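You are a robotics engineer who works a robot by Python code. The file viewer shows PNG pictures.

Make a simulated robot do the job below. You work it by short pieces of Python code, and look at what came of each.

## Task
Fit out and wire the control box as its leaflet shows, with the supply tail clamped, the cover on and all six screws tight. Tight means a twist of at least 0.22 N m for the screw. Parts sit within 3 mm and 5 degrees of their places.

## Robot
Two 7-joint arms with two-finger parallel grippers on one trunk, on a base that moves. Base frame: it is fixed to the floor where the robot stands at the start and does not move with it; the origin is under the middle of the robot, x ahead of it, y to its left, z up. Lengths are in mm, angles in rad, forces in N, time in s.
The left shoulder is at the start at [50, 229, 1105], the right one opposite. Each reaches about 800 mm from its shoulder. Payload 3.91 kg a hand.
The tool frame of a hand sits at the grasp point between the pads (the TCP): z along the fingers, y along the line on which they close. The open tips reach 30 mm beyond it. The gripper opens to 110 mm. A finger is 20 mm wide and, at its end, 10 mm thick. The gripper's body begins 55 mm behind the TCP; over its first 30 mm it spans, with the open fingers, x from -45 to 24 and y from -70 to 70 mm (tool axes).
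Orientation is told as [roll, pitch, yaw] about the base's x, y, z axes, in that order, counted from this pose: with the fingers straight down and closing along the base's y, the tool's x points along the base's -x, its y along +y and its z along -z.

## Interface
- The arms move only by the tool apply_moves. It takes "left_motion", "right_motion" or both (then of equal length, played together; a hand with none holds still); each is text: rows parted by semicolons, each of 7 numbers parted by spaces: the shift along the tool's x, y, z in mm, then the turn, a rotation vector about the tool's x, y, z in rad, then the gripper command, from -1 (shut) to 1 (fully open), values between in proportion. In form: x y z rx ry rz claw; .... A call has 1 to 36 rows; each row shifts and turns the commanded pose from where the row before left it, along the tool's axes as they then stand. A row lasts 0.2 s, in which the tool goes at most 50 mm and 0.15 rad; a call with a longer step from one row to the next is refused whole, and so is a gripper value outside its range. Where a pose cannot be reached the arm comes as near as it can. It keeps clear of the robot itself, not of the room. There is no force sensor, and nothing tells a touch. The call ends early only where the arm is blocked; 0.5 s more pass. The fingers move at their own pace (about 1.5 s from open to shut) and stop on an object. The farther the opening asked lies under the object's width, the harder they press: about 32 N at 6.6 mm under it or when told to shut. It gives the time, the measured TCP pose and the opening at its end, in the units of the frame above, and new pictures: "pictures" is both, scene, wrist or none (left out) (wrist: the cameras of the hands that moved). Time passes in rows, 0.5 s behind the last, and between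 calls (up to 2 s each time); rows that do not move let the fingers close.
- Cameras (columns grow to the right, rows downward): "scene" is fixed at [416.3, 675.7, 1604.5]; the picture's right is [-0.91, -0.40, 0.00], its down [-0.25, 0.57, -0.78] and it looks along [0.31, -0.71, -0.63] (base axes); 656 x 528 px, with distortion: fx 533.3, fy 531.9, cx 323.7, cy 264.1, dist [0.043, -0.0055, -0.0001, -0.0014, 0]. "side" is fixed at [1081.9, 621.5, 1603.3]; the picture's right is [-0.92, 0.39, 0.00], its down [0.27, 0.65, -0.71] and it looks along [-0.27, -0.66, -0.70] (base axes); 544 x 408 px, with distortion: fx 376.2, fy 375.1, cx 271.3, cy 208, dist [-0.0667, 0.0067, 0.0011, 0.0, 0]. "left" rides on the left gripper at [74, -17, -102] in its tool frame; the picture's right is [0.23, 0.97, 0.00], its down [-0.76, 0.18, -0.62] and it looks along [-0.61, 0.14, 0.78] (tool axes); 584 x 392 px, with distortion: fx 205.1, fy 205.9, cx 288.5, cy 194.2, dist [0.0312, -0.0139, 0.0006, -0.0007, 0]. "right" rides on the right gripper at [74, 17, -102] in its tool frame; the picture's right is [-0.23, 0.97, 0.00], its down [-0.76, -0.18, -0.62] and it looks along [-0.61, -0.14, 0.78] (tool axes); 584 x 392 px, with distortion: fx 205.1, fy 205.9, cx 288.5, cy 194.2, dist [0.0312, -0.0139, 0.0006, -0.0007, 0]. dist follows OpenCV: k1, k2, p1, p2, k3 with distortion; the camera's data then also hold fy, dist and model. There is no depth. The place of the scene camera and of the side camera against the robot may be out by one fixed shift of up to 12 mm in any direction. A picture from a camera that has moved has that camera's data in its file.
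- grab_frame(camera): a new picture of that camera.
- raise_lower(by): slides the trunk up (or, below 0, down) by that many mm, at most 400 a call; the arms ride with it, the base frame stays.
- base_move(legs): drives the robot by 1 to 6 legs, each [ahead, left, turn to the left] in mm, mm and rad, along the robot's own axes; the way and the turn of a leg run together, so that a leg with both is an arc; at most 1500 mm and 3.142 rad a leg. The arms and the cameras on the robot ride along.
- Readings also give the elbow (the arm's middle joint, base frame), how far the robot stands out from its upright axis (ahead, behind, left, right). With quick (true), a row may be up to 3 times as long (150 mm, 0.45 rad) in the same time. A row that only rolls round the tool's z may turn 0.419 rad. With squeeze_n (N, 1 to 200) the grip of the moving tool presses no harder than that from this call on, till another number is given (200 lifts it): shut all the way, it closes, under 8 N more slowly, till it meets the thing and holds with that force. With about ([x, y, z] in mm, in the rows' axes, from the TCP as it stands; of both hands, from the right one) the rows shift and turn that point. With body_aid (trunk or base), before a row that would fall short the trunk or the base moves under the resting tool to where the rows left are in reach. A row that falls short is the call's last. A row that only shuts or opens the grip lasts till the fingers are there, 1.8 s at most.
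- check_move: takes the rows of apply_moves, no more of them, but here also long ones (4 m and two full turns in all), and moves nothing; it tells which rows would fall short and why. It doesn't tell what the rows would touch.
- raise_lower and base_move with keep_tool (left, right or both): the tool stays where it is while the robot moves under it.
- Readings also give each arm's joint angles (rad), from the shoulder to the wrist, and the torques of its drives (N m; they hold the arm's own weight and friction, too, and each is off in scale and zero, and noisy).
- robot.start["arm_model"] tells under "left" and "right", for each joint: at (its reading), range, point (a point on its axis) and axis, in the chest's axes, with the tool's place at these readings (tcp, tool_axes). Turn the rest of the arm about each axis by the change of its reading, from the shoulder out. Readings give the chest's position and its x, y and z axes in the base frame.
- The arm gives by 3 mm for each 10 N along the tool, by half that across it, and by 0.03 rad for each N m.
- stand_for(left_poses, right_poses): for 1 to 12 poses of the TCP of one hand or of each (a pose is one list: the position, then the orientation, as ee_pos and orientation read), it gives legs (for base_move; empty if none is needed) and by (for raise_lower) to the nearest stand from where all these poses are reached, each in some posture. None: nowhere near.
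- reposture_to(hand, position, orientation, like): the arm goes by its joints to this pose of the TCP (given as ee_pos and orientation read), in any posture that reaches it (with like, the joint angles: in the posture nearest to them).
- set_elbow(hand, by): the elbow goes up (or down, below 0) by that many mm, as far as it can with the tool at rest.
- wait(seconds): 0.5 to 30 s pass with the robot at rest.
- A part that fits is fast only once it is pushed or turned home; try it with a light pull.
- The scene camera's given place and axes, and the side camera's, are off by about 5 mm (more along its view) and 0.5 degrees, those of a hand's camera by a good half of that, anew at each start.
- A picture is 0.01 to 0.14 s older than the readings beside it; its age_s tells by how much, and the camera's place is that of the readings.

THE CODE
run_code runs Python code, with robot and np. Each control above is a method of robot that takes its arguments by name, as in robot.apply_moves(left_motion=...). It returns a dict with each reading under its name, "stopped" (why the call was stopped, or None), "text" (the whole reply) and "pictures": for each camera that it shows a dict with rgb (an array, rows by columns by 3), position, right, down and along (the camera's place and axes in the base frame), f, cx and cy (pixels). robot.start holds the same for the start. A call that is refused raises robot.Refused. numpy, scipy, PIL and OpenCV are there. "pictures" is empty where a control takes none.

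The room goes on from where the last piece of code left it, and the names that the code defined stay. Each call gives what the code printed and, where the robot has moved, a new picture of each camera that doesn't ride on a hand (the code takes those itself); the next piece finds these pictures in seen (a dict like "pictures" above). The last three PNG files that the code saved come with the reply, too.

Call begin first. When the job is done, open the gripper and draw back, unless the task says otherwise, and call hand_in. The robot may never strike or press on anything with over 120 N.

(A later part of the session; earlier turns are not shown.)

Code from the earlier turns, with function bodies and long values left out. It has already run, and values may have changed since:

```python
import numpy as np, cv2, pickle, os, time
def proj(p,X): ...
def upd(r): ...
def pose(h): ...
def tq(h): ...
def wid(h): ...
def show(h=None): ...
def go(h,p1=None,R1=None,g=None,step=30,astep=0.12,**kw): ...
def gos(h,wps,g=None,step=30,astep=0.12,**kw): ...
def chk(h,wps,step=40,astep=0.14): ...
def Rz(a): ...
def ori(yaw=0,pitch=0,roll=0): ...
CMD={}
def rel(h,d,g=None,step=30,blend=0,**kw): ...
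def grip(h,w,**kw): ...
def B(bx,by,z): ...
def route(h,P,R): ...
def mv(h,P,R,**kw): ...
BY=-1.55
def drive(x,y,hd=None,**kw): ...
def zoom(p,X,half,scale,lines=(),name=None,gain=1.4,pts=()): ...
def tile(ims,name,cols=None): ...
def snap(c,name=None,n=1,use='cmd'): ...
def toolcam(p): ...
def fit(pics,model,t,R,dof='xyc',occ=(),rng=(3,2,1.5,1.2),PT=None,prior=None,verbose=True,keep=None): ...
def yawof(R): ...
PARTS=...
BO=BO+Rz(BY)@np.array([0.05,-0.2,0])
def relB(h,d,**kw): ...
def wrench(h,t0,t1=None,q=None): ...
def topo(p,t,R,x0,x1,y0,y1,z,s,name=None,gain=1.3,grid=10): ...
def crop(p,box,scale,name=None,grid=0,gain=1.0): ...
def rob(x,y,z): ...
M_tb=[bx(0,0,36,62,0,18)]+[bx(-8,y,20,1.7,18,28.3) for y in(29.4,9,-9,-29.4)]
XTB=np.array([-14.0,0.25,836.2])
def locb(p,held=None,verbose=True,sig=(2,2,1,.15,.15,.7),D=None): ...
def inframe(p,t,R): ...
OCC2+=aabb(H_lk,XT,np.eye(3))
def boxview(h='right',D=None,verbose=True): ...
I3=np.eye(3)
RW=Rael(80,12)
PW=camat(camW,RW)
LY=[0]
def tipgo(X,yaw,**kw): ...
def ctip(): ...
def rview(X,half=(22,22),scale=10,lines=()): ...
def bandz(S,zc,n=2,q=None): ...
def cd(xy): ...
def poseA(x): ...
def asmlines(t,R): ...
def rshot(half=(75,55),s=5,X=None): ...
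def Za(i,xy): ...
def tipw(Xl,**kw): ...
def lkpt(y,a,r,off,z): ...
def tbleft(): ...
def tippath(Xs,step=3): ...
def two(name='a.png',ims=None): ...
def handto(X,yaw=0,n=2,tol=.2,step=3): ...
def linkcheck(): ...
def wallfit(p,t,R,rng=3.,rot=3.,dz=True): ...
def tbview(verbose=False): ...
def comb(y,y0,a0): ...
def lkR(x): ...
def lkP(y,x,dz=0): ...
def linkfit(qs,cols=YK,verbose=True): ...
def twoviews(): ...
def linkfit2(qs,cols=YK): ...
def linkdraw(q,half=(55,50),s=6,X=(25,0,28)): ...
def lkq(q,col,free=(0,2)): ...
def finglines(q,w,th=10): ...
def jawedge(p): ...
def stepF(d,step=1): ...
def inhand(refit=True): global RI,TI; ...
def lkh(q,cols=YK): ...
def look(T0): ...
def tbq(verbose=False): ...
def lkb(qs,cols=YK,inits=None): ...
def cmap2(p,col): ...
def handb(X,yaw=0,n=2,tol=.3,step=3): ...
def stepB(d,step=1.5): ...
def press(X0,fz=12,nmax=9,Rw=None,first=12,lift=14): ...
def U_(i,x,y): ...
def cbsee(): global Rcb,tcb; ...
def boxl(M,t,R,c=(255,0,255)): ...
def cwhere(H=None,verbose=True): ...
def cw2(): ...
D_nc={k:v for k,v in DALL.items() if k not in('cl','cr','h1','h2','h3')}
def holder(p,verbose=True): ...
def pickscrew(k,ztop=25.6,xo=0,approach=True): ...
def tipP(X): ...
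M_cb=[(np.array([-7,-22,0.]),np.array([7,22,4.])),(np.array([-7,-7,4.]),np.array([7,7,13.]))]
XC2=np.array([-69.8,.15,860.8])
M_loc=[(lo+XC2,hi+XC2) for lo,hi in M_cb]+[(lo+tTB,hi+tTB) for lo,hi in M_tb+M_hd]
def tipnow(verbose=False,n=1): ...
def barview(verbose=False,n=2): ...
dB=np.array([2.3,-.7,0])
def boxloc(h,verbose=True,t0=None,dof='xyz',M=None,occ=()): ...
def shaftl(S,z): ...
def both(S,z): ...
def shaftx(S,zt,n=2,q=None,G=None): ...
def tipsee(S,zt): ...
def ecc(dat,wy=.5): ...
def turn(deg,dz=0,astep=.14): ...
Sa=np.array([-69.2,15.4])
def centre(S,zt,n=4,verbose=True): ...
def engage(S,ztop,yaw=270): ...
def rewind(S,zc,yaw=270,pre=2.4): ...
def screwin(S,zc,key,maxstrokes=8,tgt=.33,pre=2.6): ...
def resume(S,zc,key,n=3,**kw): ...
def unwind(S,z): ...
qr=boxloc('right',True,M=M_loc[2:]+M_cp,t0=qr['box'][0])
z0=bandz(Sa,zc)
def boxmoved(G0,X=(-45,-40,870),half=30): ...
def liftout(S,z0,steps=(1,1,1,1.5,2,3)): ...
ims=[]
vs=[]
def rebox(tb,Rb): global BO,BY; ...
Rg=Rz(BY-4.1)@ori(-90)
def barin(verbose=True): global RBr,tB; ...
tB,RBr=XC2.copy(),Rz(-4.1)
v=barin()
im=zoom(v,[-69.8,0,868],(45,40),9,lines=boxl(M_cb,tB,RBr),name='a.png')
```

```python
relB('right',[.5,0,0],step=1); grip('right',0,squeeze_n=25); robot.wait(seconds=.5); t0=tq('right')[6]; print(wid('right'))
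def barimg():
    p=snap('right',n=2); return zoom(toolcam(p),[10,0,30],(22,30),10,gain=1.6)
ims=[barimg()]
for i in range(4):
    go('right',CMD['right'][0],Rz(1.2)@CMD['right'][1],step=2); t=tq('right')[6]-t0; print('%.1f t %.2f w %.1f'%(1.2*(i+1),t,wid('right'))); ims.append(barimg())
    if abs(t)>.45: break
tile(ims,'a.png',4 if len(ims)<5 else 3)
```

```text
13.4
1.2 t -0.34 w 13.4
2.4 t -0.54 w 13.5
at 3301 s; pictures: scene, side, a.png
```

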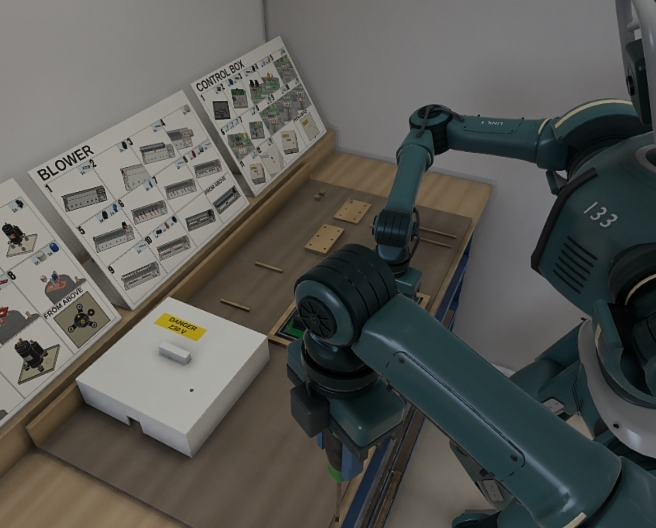

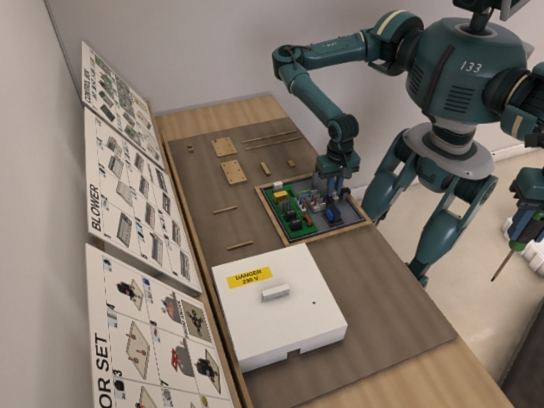

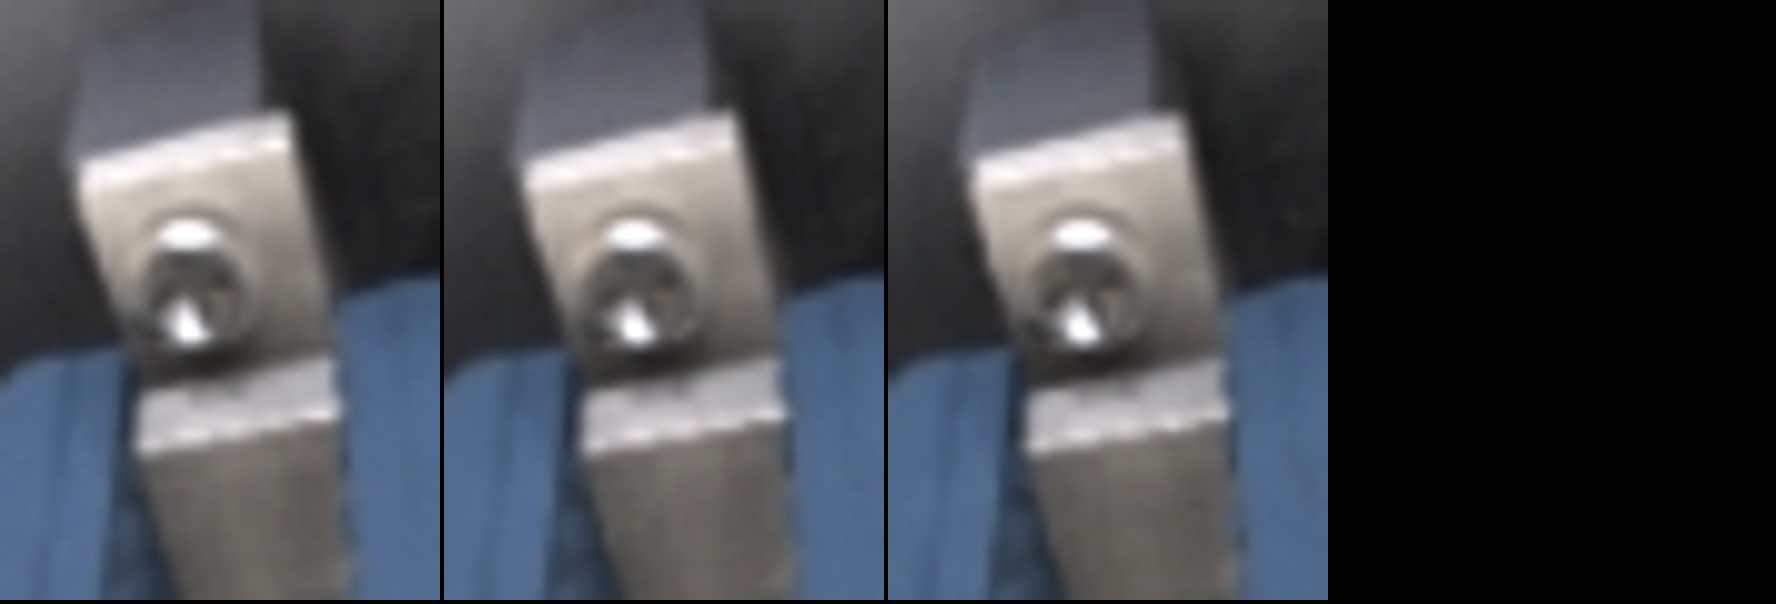

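```python
ims=[ims[0],ims[-1]]
for i in range(2):
    upd(robot.wait(seconds=4)); print('t %.2f w %.1f'%(tq('right')[6]-t0,wid('right'))); ims.append(barimg())
tile(ims,'a.png',4)
```

```text
t -0.40 w 13.5
t -0.30 w 13.5
at 3309 s; pictures: scene, side, a.png
```

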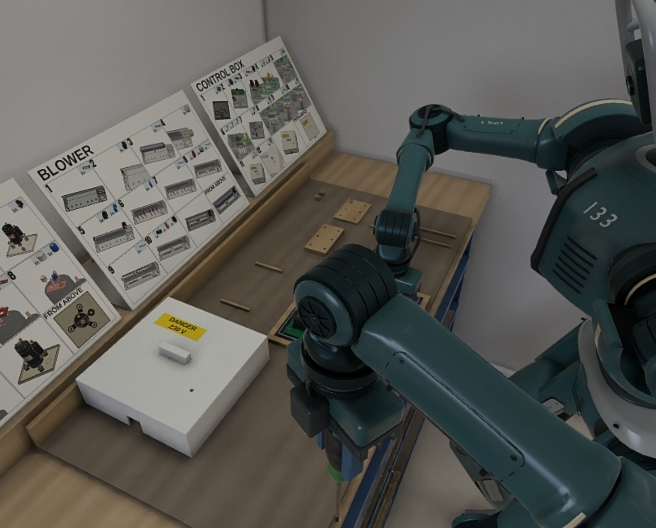

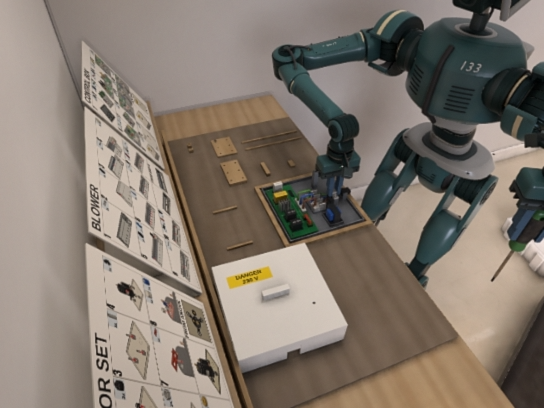

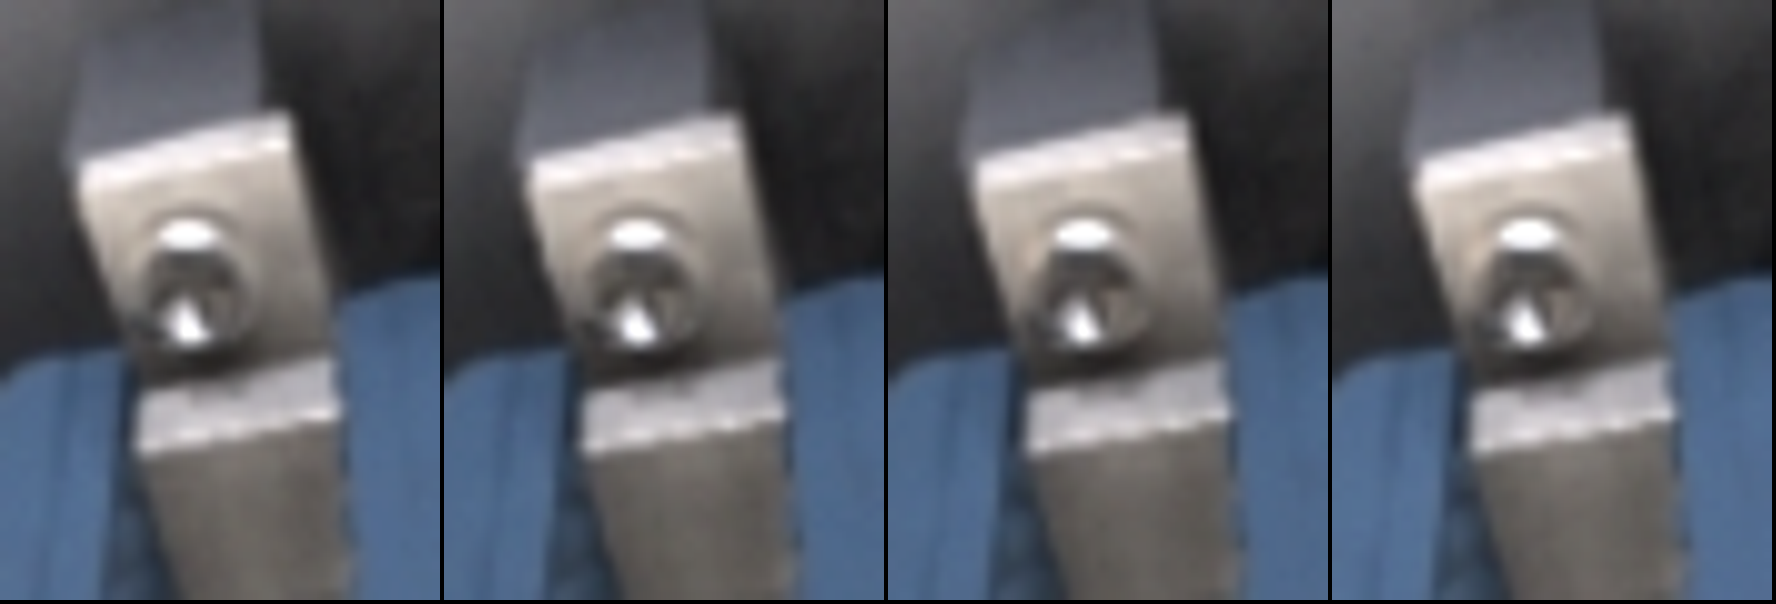

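```python
ims=[ims[0]]
for i in range(3):
    go('right',CMD['right'][0],Rz(1.0)@CMD['right'][1],step=2); a=tq('right')[6]-t0; upd(robot.wait(seconds=8)); print('t %.2f -> %.2f w %.1f'%(a,tq('right')[6]-t0,wid('right'))); ims.append(barimg())
    if abs(tq('right')[6]-t0)>.5: break
tile(ims,'a.png',4)
grip('right',26); rel('right',[0,0,40],step=5); grip('right',90); mv('right',B(-3,-16.6,922),Rz(BY)@ori(0))
p=snap('right',n=3); tb,Rb=locb(p,None,True,sig=(3,3,1,.15,.15,1.5),D=D_nc); v=inframe(p,tb,Rb); print('box',(tb-B(0,0,0)).round(2),yawof(Rb))
t,R=fit([v],M_cb,XC2,Rz(-2.5),dof='xyc'); print(t,yawof(R))
im=topo(v,np.zeros(3),I3,-90,-45,-30,30,864.8,14,gain=1.1,grid=5,name='b.png')
```

```text
t -0.61 -> -0.42 w 13.5
t -0.62 -> -0.40 w 13.7
t -0.65 -> -0.49 w 13.8
pnp 5 marks, shift [ 1.3   0.47 -0.73  0.03  0.06  0.42] max res 0.22 []
box [ 0.52  0.41 -0.68] -1.482037795406402
fit t [-69.85   0.24 860.8 ] n 119 / 187 res 0.25
[-69.85355074   0.23762238 860.8       ] -1.8502645659891308
at 3343 s; pictures: scene, side, a.png, b.png
```

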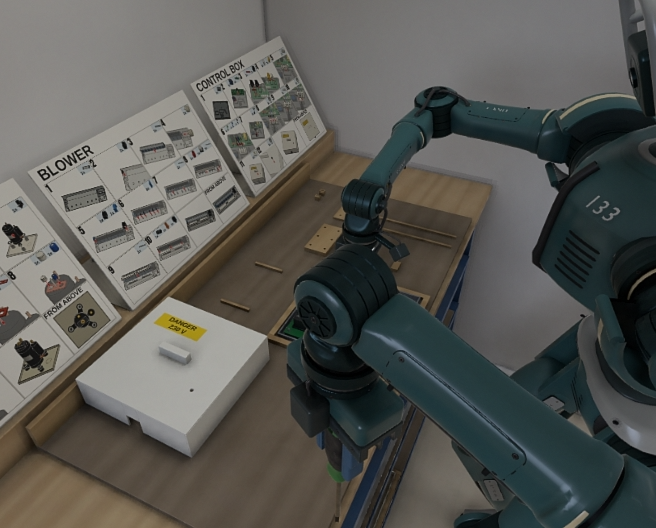

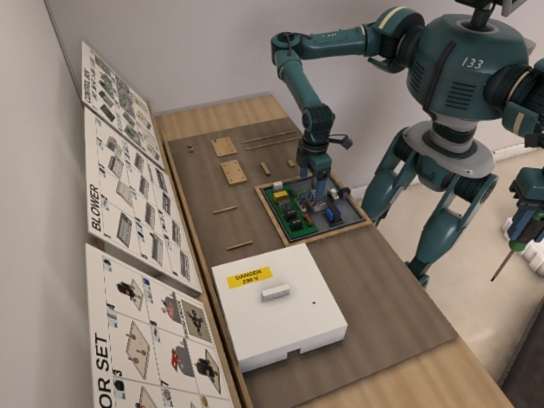

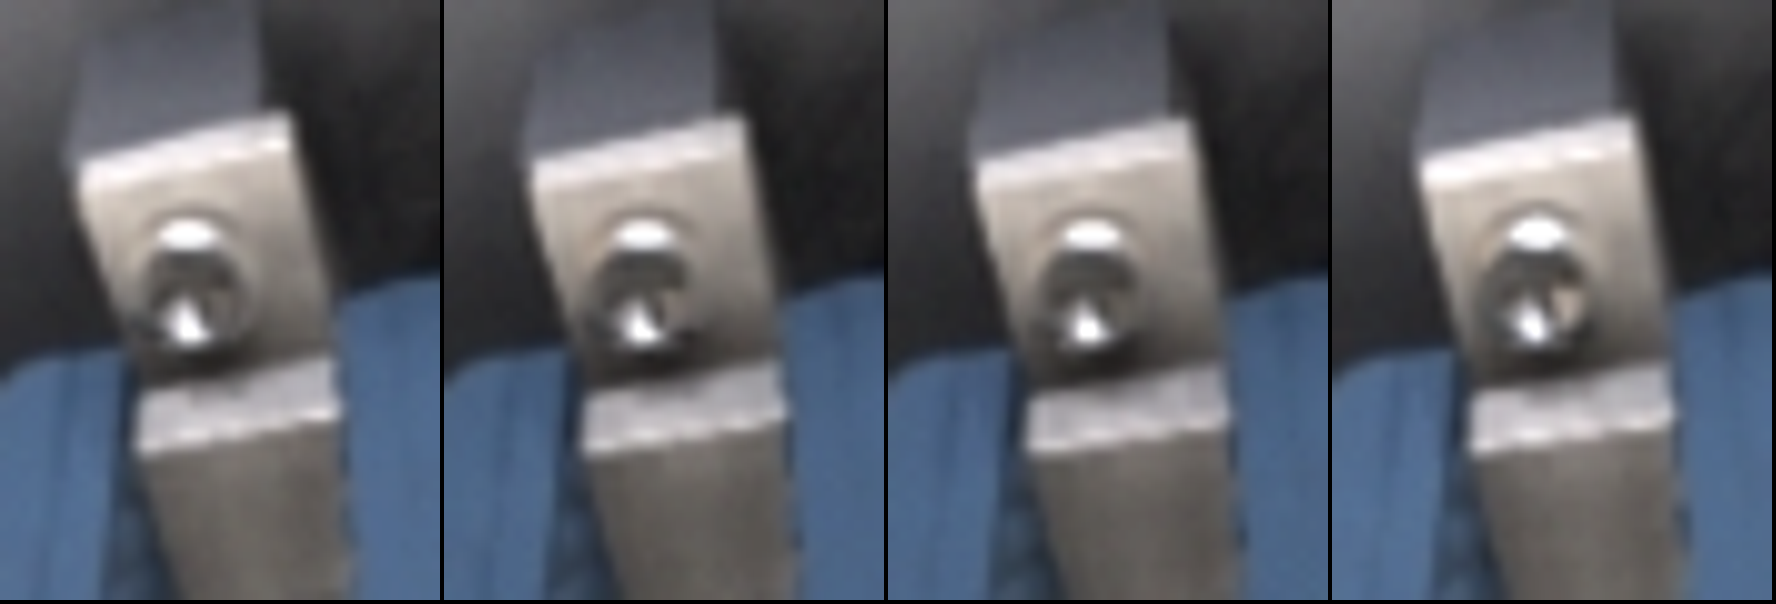

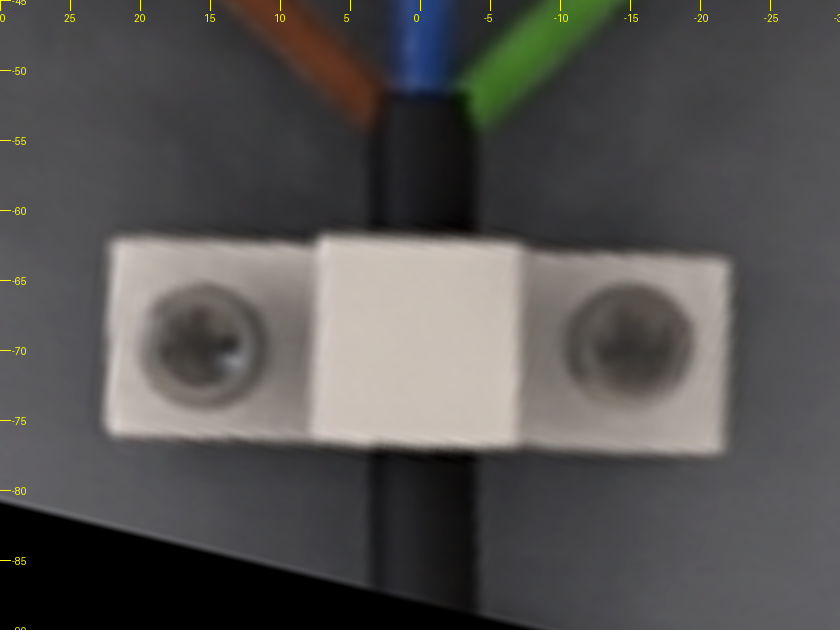

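```python
rebox(B(0,0,0)+[.3,.3,0],Rz(-1.55))
def short(v):
    s=repr(v); return s if len(s)<260 else s[:260]+'...'
print(type(PARTS), [ (k,short(v)) for k,v in (PARTS.items() if isinstance(PARTS,dict) else enumerate(PARTS))][:12])
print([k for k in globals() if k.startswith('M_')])
print([(lo.round(1).tolist(),hi.round(1).tolist()) for lo,hi in OCC2])
go('right',B(40,-17,975),Rz(BY)@ori(0),step=15); grip('right',110)
v=boxview('right',D_nc); v['rgb']=snap('right',n=3)['rgb']
im=topo(v,np.zeros(3),I3,-50,120,-120,120,860,6,gain=1.3,grid=10,name='a.png')
```

```text
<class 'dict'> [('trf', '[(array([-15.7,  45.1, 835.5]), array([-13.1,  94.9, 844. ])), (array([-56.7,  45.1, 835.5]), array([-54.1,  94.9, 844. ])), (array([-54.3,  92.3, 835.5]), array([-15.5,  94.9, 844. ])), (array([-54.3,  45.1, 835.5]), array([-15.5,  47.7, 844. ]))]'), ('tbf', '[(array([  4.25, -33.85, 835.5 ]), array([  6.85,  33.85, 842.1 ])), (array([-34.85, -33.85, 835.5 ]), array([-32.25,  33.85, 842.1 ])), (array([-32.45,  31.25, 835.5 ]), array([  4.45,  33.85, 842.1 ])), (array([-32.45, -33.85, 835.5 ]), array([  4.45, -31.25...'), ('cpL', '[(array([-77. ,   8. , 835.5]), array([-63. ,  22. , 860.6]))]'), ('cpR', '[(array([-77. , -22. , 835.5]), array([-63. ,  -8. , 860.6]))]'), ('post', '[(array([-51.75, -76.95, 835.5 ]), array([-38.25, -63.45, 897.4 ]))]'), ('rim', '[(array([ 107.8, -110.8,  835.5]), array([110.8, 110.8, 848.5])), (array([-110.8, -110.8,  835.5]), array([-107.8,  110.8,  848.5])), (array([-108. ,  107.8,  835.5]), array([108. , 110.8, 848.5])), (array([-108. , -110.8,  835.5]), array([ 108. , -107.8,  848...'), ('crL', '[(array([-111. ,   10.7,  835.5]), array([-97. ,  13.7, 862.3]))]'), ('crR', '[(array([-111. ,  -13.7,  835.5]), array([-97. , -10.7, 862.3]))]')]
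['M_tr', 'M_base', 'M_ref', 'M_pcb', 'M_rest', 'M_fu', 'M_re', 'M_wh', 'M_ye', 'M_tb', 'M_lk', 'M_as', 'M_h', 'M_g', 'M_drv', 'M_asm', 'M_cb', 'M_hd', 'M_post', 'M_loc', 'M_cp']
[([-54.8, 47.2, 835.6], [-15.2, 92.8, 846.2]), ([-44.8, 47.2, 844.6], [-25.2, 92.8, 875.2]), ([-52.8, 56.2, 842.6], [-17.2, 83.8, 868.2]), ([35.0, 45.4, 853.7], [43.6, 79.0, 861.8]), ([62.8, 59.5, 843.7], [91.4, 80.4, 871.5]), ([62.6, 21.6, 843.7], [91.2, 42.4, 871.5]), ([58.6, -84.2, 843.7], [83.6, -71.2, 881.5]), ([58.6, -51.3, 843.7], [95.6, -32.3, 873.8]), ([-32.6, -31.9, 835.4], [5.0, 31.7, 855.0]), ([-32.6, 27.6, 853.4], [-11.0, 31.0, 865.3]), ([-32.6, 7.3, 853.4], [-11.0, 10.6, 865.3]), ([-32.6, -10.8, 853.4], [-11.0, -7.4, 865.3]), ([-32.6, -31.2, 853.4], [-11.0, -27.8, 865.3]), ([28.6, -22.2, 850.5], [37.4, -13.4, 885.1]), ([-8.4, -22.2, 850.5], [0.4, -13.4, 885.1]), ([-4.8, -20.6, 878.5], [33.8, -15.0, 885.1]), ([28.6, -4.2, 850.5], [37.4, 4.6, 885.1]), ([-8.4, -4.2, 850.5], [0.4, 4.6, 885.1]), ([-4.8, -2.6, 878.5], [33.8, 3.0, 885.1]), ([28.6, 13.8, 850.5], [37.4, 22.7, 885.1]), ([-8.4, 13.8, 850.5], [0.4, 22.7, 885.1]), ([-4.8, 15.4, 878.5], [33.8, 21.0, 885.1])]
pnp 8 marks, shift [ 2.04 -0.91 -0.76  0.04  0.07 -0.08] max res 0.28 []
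at 3346 s; pictures: scene, side, a.png
```

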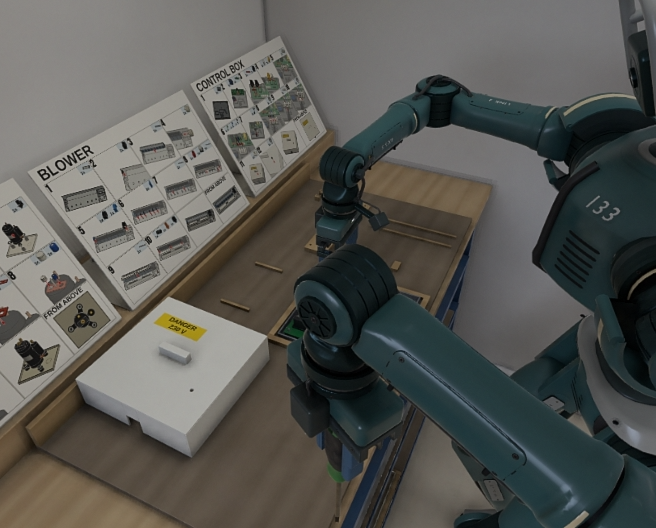

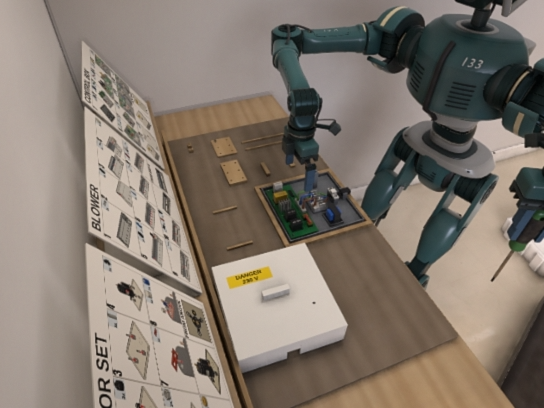

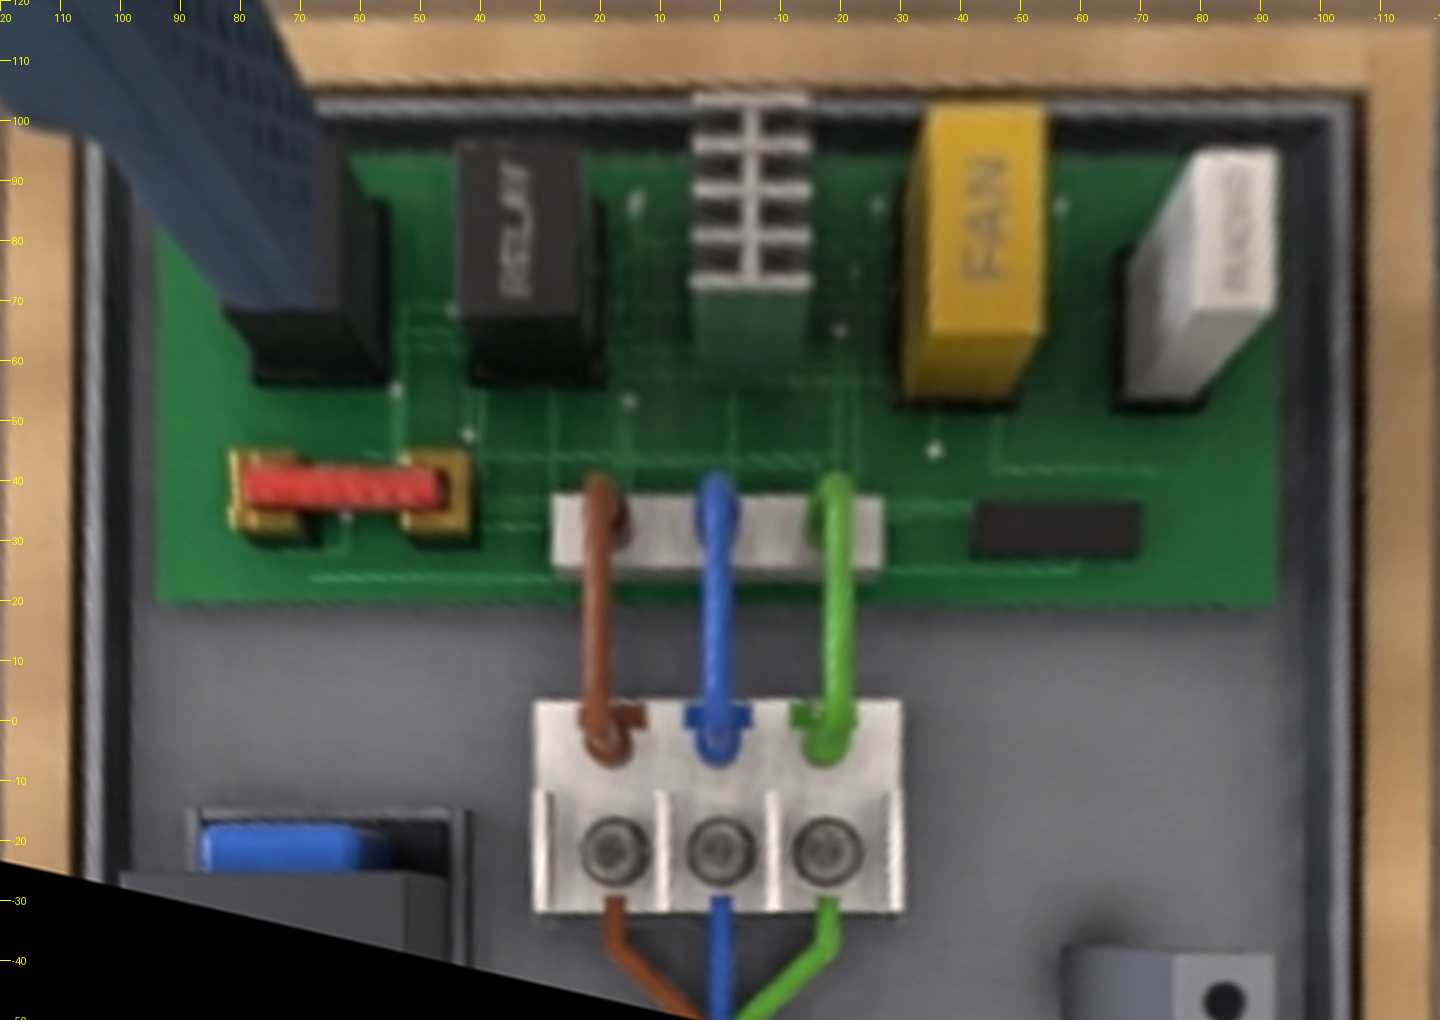

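```python
grip('right',0,squeeze_n=200)
def press2(name,X0,fz=11,safe_z=935,off=(.8,-.3,-.7)):
    X0=np.array(X0,float); Rw=Rz(BY)@ori(0); P=B(*X0)+off+np.array([0,0,29.])
    c=CMD['right'][0]; gos('right',[([c[0],c[1],max(safe_z,c[2]) if c[2]<safe_z else c[2]],Rw),([P[0],P[1],safe_z],Rw)],step=15,blend=0); go('right',P+[0,0,8],Rw,step=8); go('right',P+[0,0,3],Rw,step=2.5)
    T0=tq('right'); out=[]
    for i in range(10):
        rel('right',[0,0,-2.5 if i==0 else -1.2],step=2); F=wrench('right',T0)[0]; out.append('%.1f/%.1f'%(CMD['right'][0][2]-P[2],F[2]))
        if F[2]<-fz or CMD['right'][0][2]-P[2]<-6: break
    upd(robot.wait(seconds=.5)); print(name,'meas %.1f'%(pose('right')[0][2]-P[2]),' '.join(out)); rel('right',[0,0,10],step=3)
for nm,X0 in(('transformer',(-35,70,874.4)),('board',(79,-5,875)),('fuse',(39.3,62.2,861)),('relay1',(77.1,70,870.7)),('relay2',(76.9,32,870.7)),('yellow',(77.1,-41.8,873)),('white',(71.1,-77.7,880.7))):
    press2(nm,X0)
```

```text
transformer meas 4.5 0.6/-6.6 -0.6/-8.8 -1.8/-14.3
board meas 3.2 0.5/-3.2 -0.7/-6.5 -1.9/-8.9 -3.1/-13.5
fuse meas -2.1 0.5/0.1 -0.7/-1.2 -1.9/-3.9 -3.1/-6.8 -4.3/-8.4 -5.5/-7.9 -6.7/-9.6
relay1 meas -1.3 0.6/-0.1 -0.6/0.4 -1.8/0.2 -3.0/-3.3 -4.2/-6.1 -5.4/-10.5 -6.6/-12.9
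relay2 meas -0.1 0.6/0.6 -0.6/-0.6 -1.8/0.3 -3.0/-3.0 -4.2/-6.2 -5.4/-9.9 -6.6/-12.8
yellow meas 1.0 0.6/-0.4 -0.6/-0.4 -1.8/-1.8 -3.0/-6.3 -4.2/-7.5 -5.4/-11.2
white meas 1.6 0.6/-0.3 -0.6/-1.2 -1.8/-3.5 -3.0/-6.5 -4.2/-8.9 -5.4/-13.4
at 3407 s; pictures: scene, side
```

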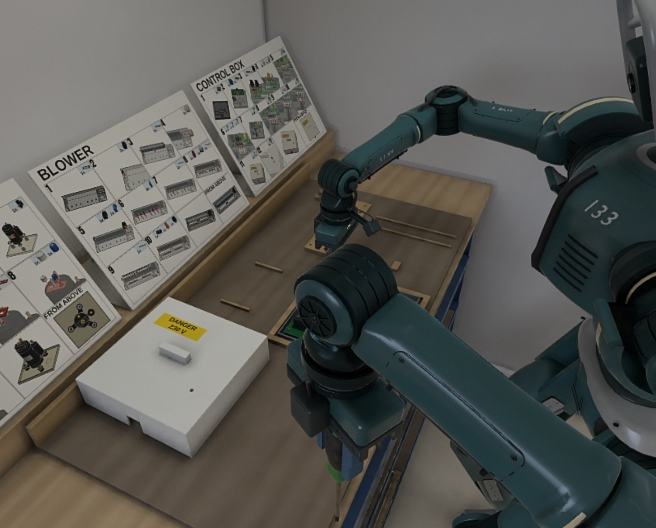

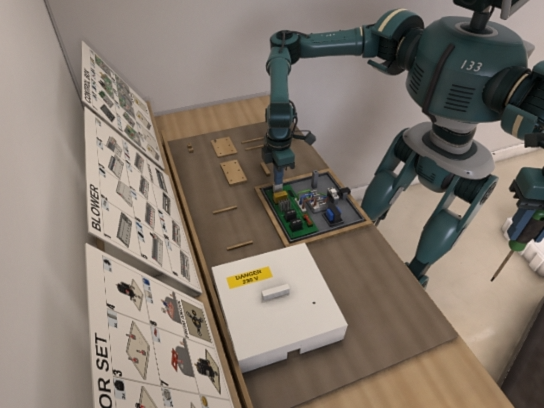

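```python
go('right',CMD['right'][0]*[1,1,0]+[0,0,935],step=10); grip('right',10)
press2('block',(-22,.25,864.5),13); go('right',CMD['right'][0]*[1,1,0]+[0,0,935],step=10); grip('right',0,squeeze_n=200)
for nm,y in(('green',-17.75),('blue',.25),('brown',18.25)): press2(nm,(14.5,y,884.4),10)
press2('bar',(-69.8,.25,873.8),11)
press2('grommet',(-108,.25,862.3),9)
go('right',CMD['right'][0]*[1,1,0]+[0,0,960],step=10); grip('right',110)
go('right',B(-5,-17,935),Rz(BY)@ori(0),step=15)
v=boxview('right',D_nc); v['rgb']=snap('right',n=3)['rgb']
print(fit([v],M_cb,XC2,Rz(-2),dof='xyc')[0]); t,R=fit([v],M_tb,np.array(XTB),I3,dof='xyzc'); print(yawof(R))
im=zoom(v,(-5,0,860),(130,100),6,lines=asmlines(np.array(XTB),I3)[2:],name='a.png')
```

```text
block meas 1.1 0.6/1.0 -0.6/-1.4 -1.8/-3.3 -3.0/-6.6 -4.2/-9.1 -5.4/-14.3
green meas 1.1 0.6/-0.1 -0.6/0.4 -1.8/-3.2 -3.0/-6.3 -4.2/-11.4
blue meas 0.2 0.5/-0.4 -0.7/0.1 -1.9/-3.3 -3.1/-4.6 -4.3/-8.3 -5.5/-12.9
brown meas 0.7 0.6/1.7 -0.6/-0.3 -1.8/-2.8 -3.0/-7.9 -4.2/-10.5
bar meas 0.6 0.6/-0.3 -0.6/0.9 -1.8/-4.6 -3.0/-6.4 -4.2/-9.4 -5.4/-15.2
grommet meas 1.6 0.6/-0.4 -0.6/-4.2 -1.8/-7.7 -3.0/-10.4
pnp 6 marks, shift [ 0.69 -0.36 -0.86 -0.01  0.06  0.24] max res 0.36 []
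fit t [-69.71   0.27 860.8 ] n 134 / 199 res 0.23
[-69.71139162   0.26513488 860.8       ]
fit t [-14.12   0.28 837.81] n 235 / 503 res 0.34
0.430092422798346
at 3462 s; pictures: scene, side, a.png
```

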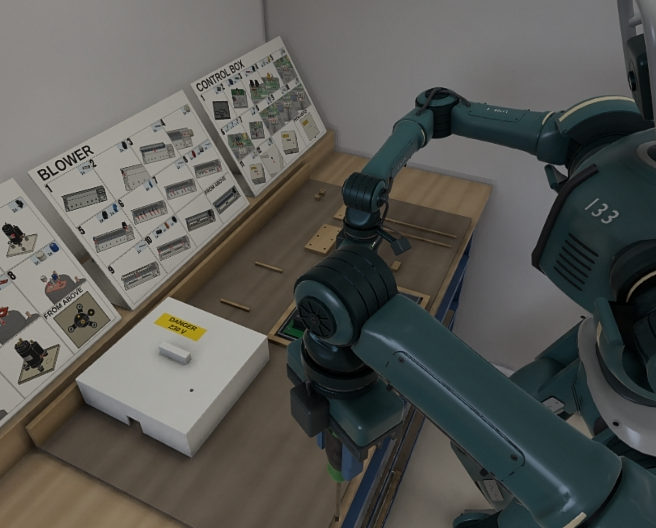

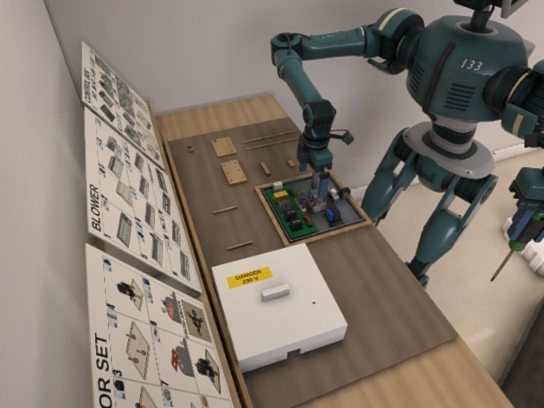

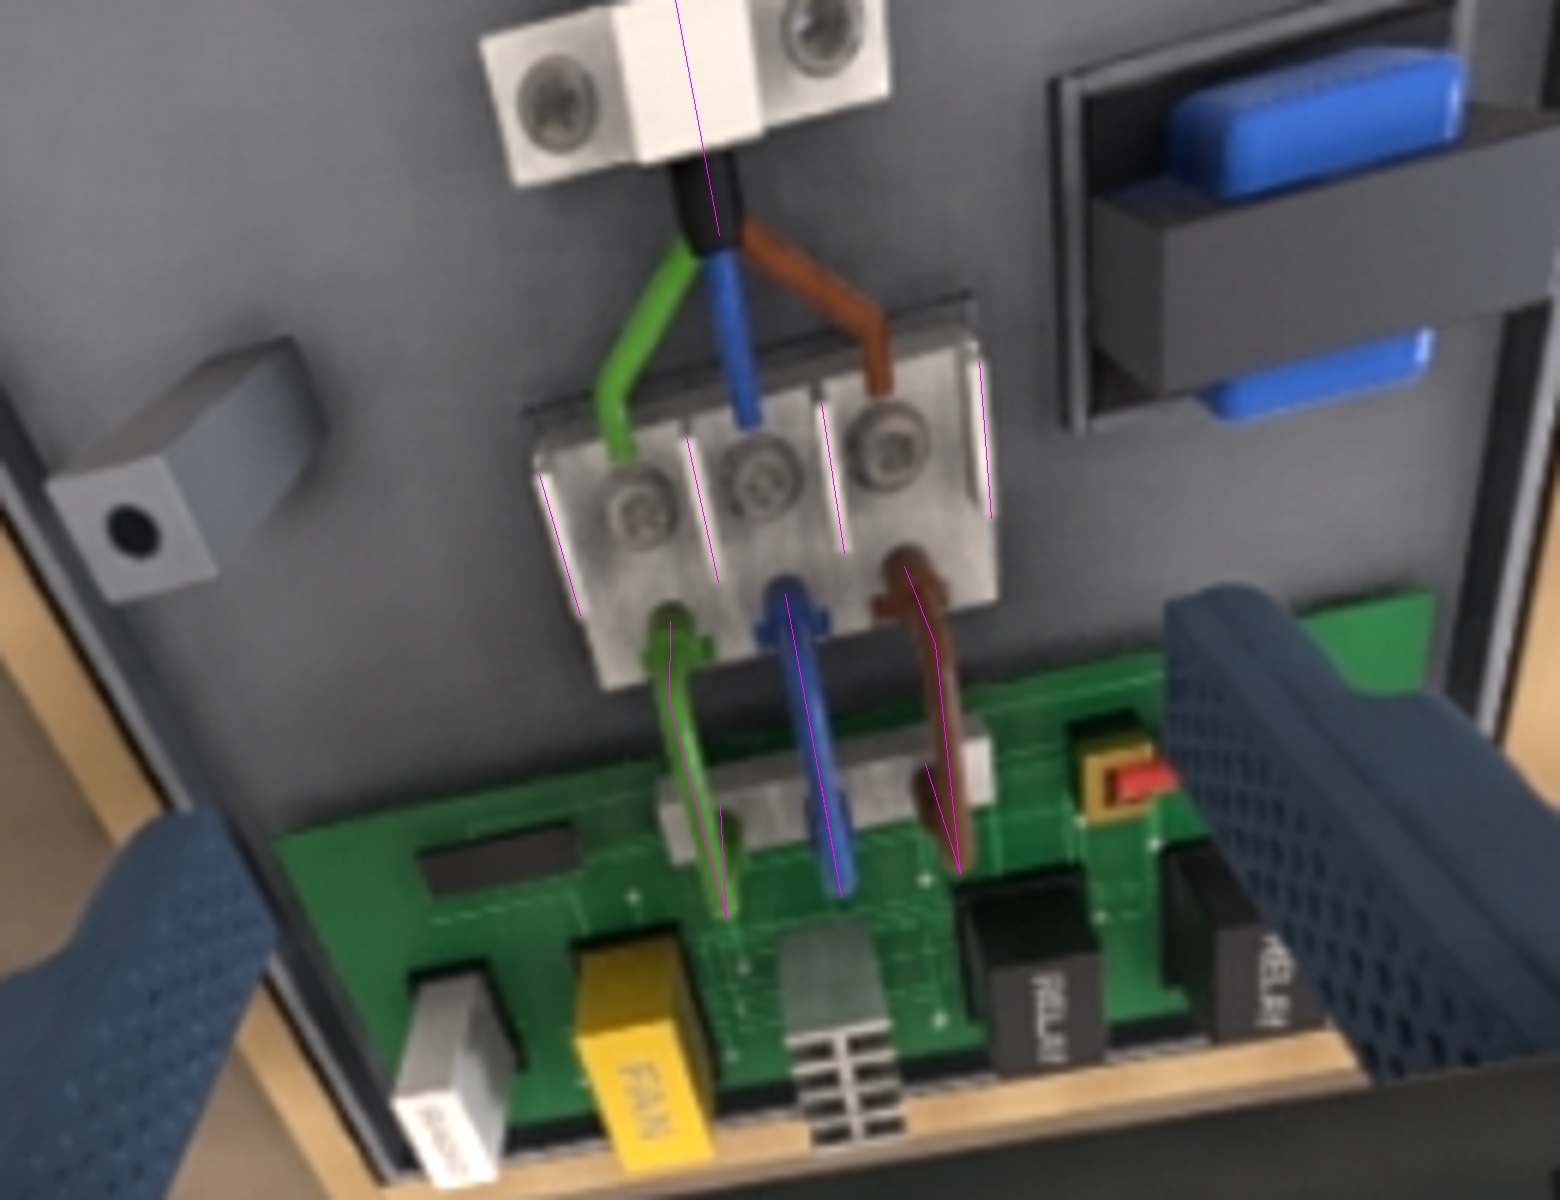

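```python
BOXREF=dict(BO=BO.copy(),BY=BY)
mv('left',rob(420,290,1160),CMD['left'][1]); mv('right',rob(430,-60,1030),ori(-60))
drive(229,60,42); show()
print(chk('right',route('right',[900,212,1020],ori(-185))+[(np.array([900,212,928.]),ori(-185))]))
```

```text
left [356.2, 556.9, 1159.4] [0.0, -0.001, 1.511] w 31.3 q [2.16, 1.01, -1.8, 1.8, -1.21, 1.77, -1.57] elb [63.8, 557.7, 1282.5]
right [592.3, 302.0, 1030.4] [0.004, 0.002, -0.575] w 110.3 q [1.66, 0.45, -1.56, 1.77, -1.49, 1.6, -0.52] elb [709.4, 23.8, 1211.1]
t 3468.1 base [228.5, 63.0, 0.722] chest [230.1, 61.7, 1186.2] out [501.0, 295.0, 548.0, 400.0]
every row is in reach
at 3468 s; pictures: scene, side
```

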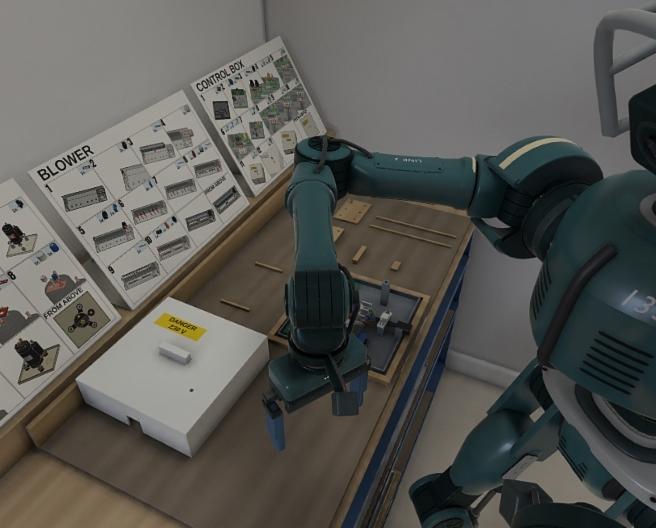

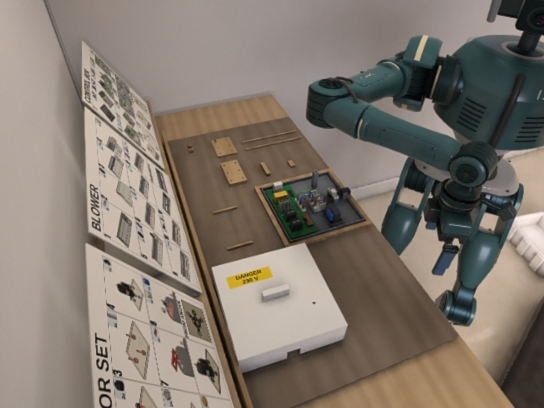

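```python
cv=[]
for P,yw in(([790,215,1030],-5),([860,300,1010],-95),([880,215,1030],-185),([890,215,975],-185)):
    mv('right',P,ori(yw)); robot.wait(seconds=.5); cv.append(snap('right','cv%d'%len(cv),n=2))
tile([crop(v,(0,0,584,300),1.6,gain=1.0) for v in cv],'a.png',2)
tile([topo(v,np.zeros(3),I3,750,1050,60,360,894,3,gain=1.0,grid=20) for v in cv],'b.png',2)
```

```text
at 3479 s; pictures: scene, side, a.png, b.png
```

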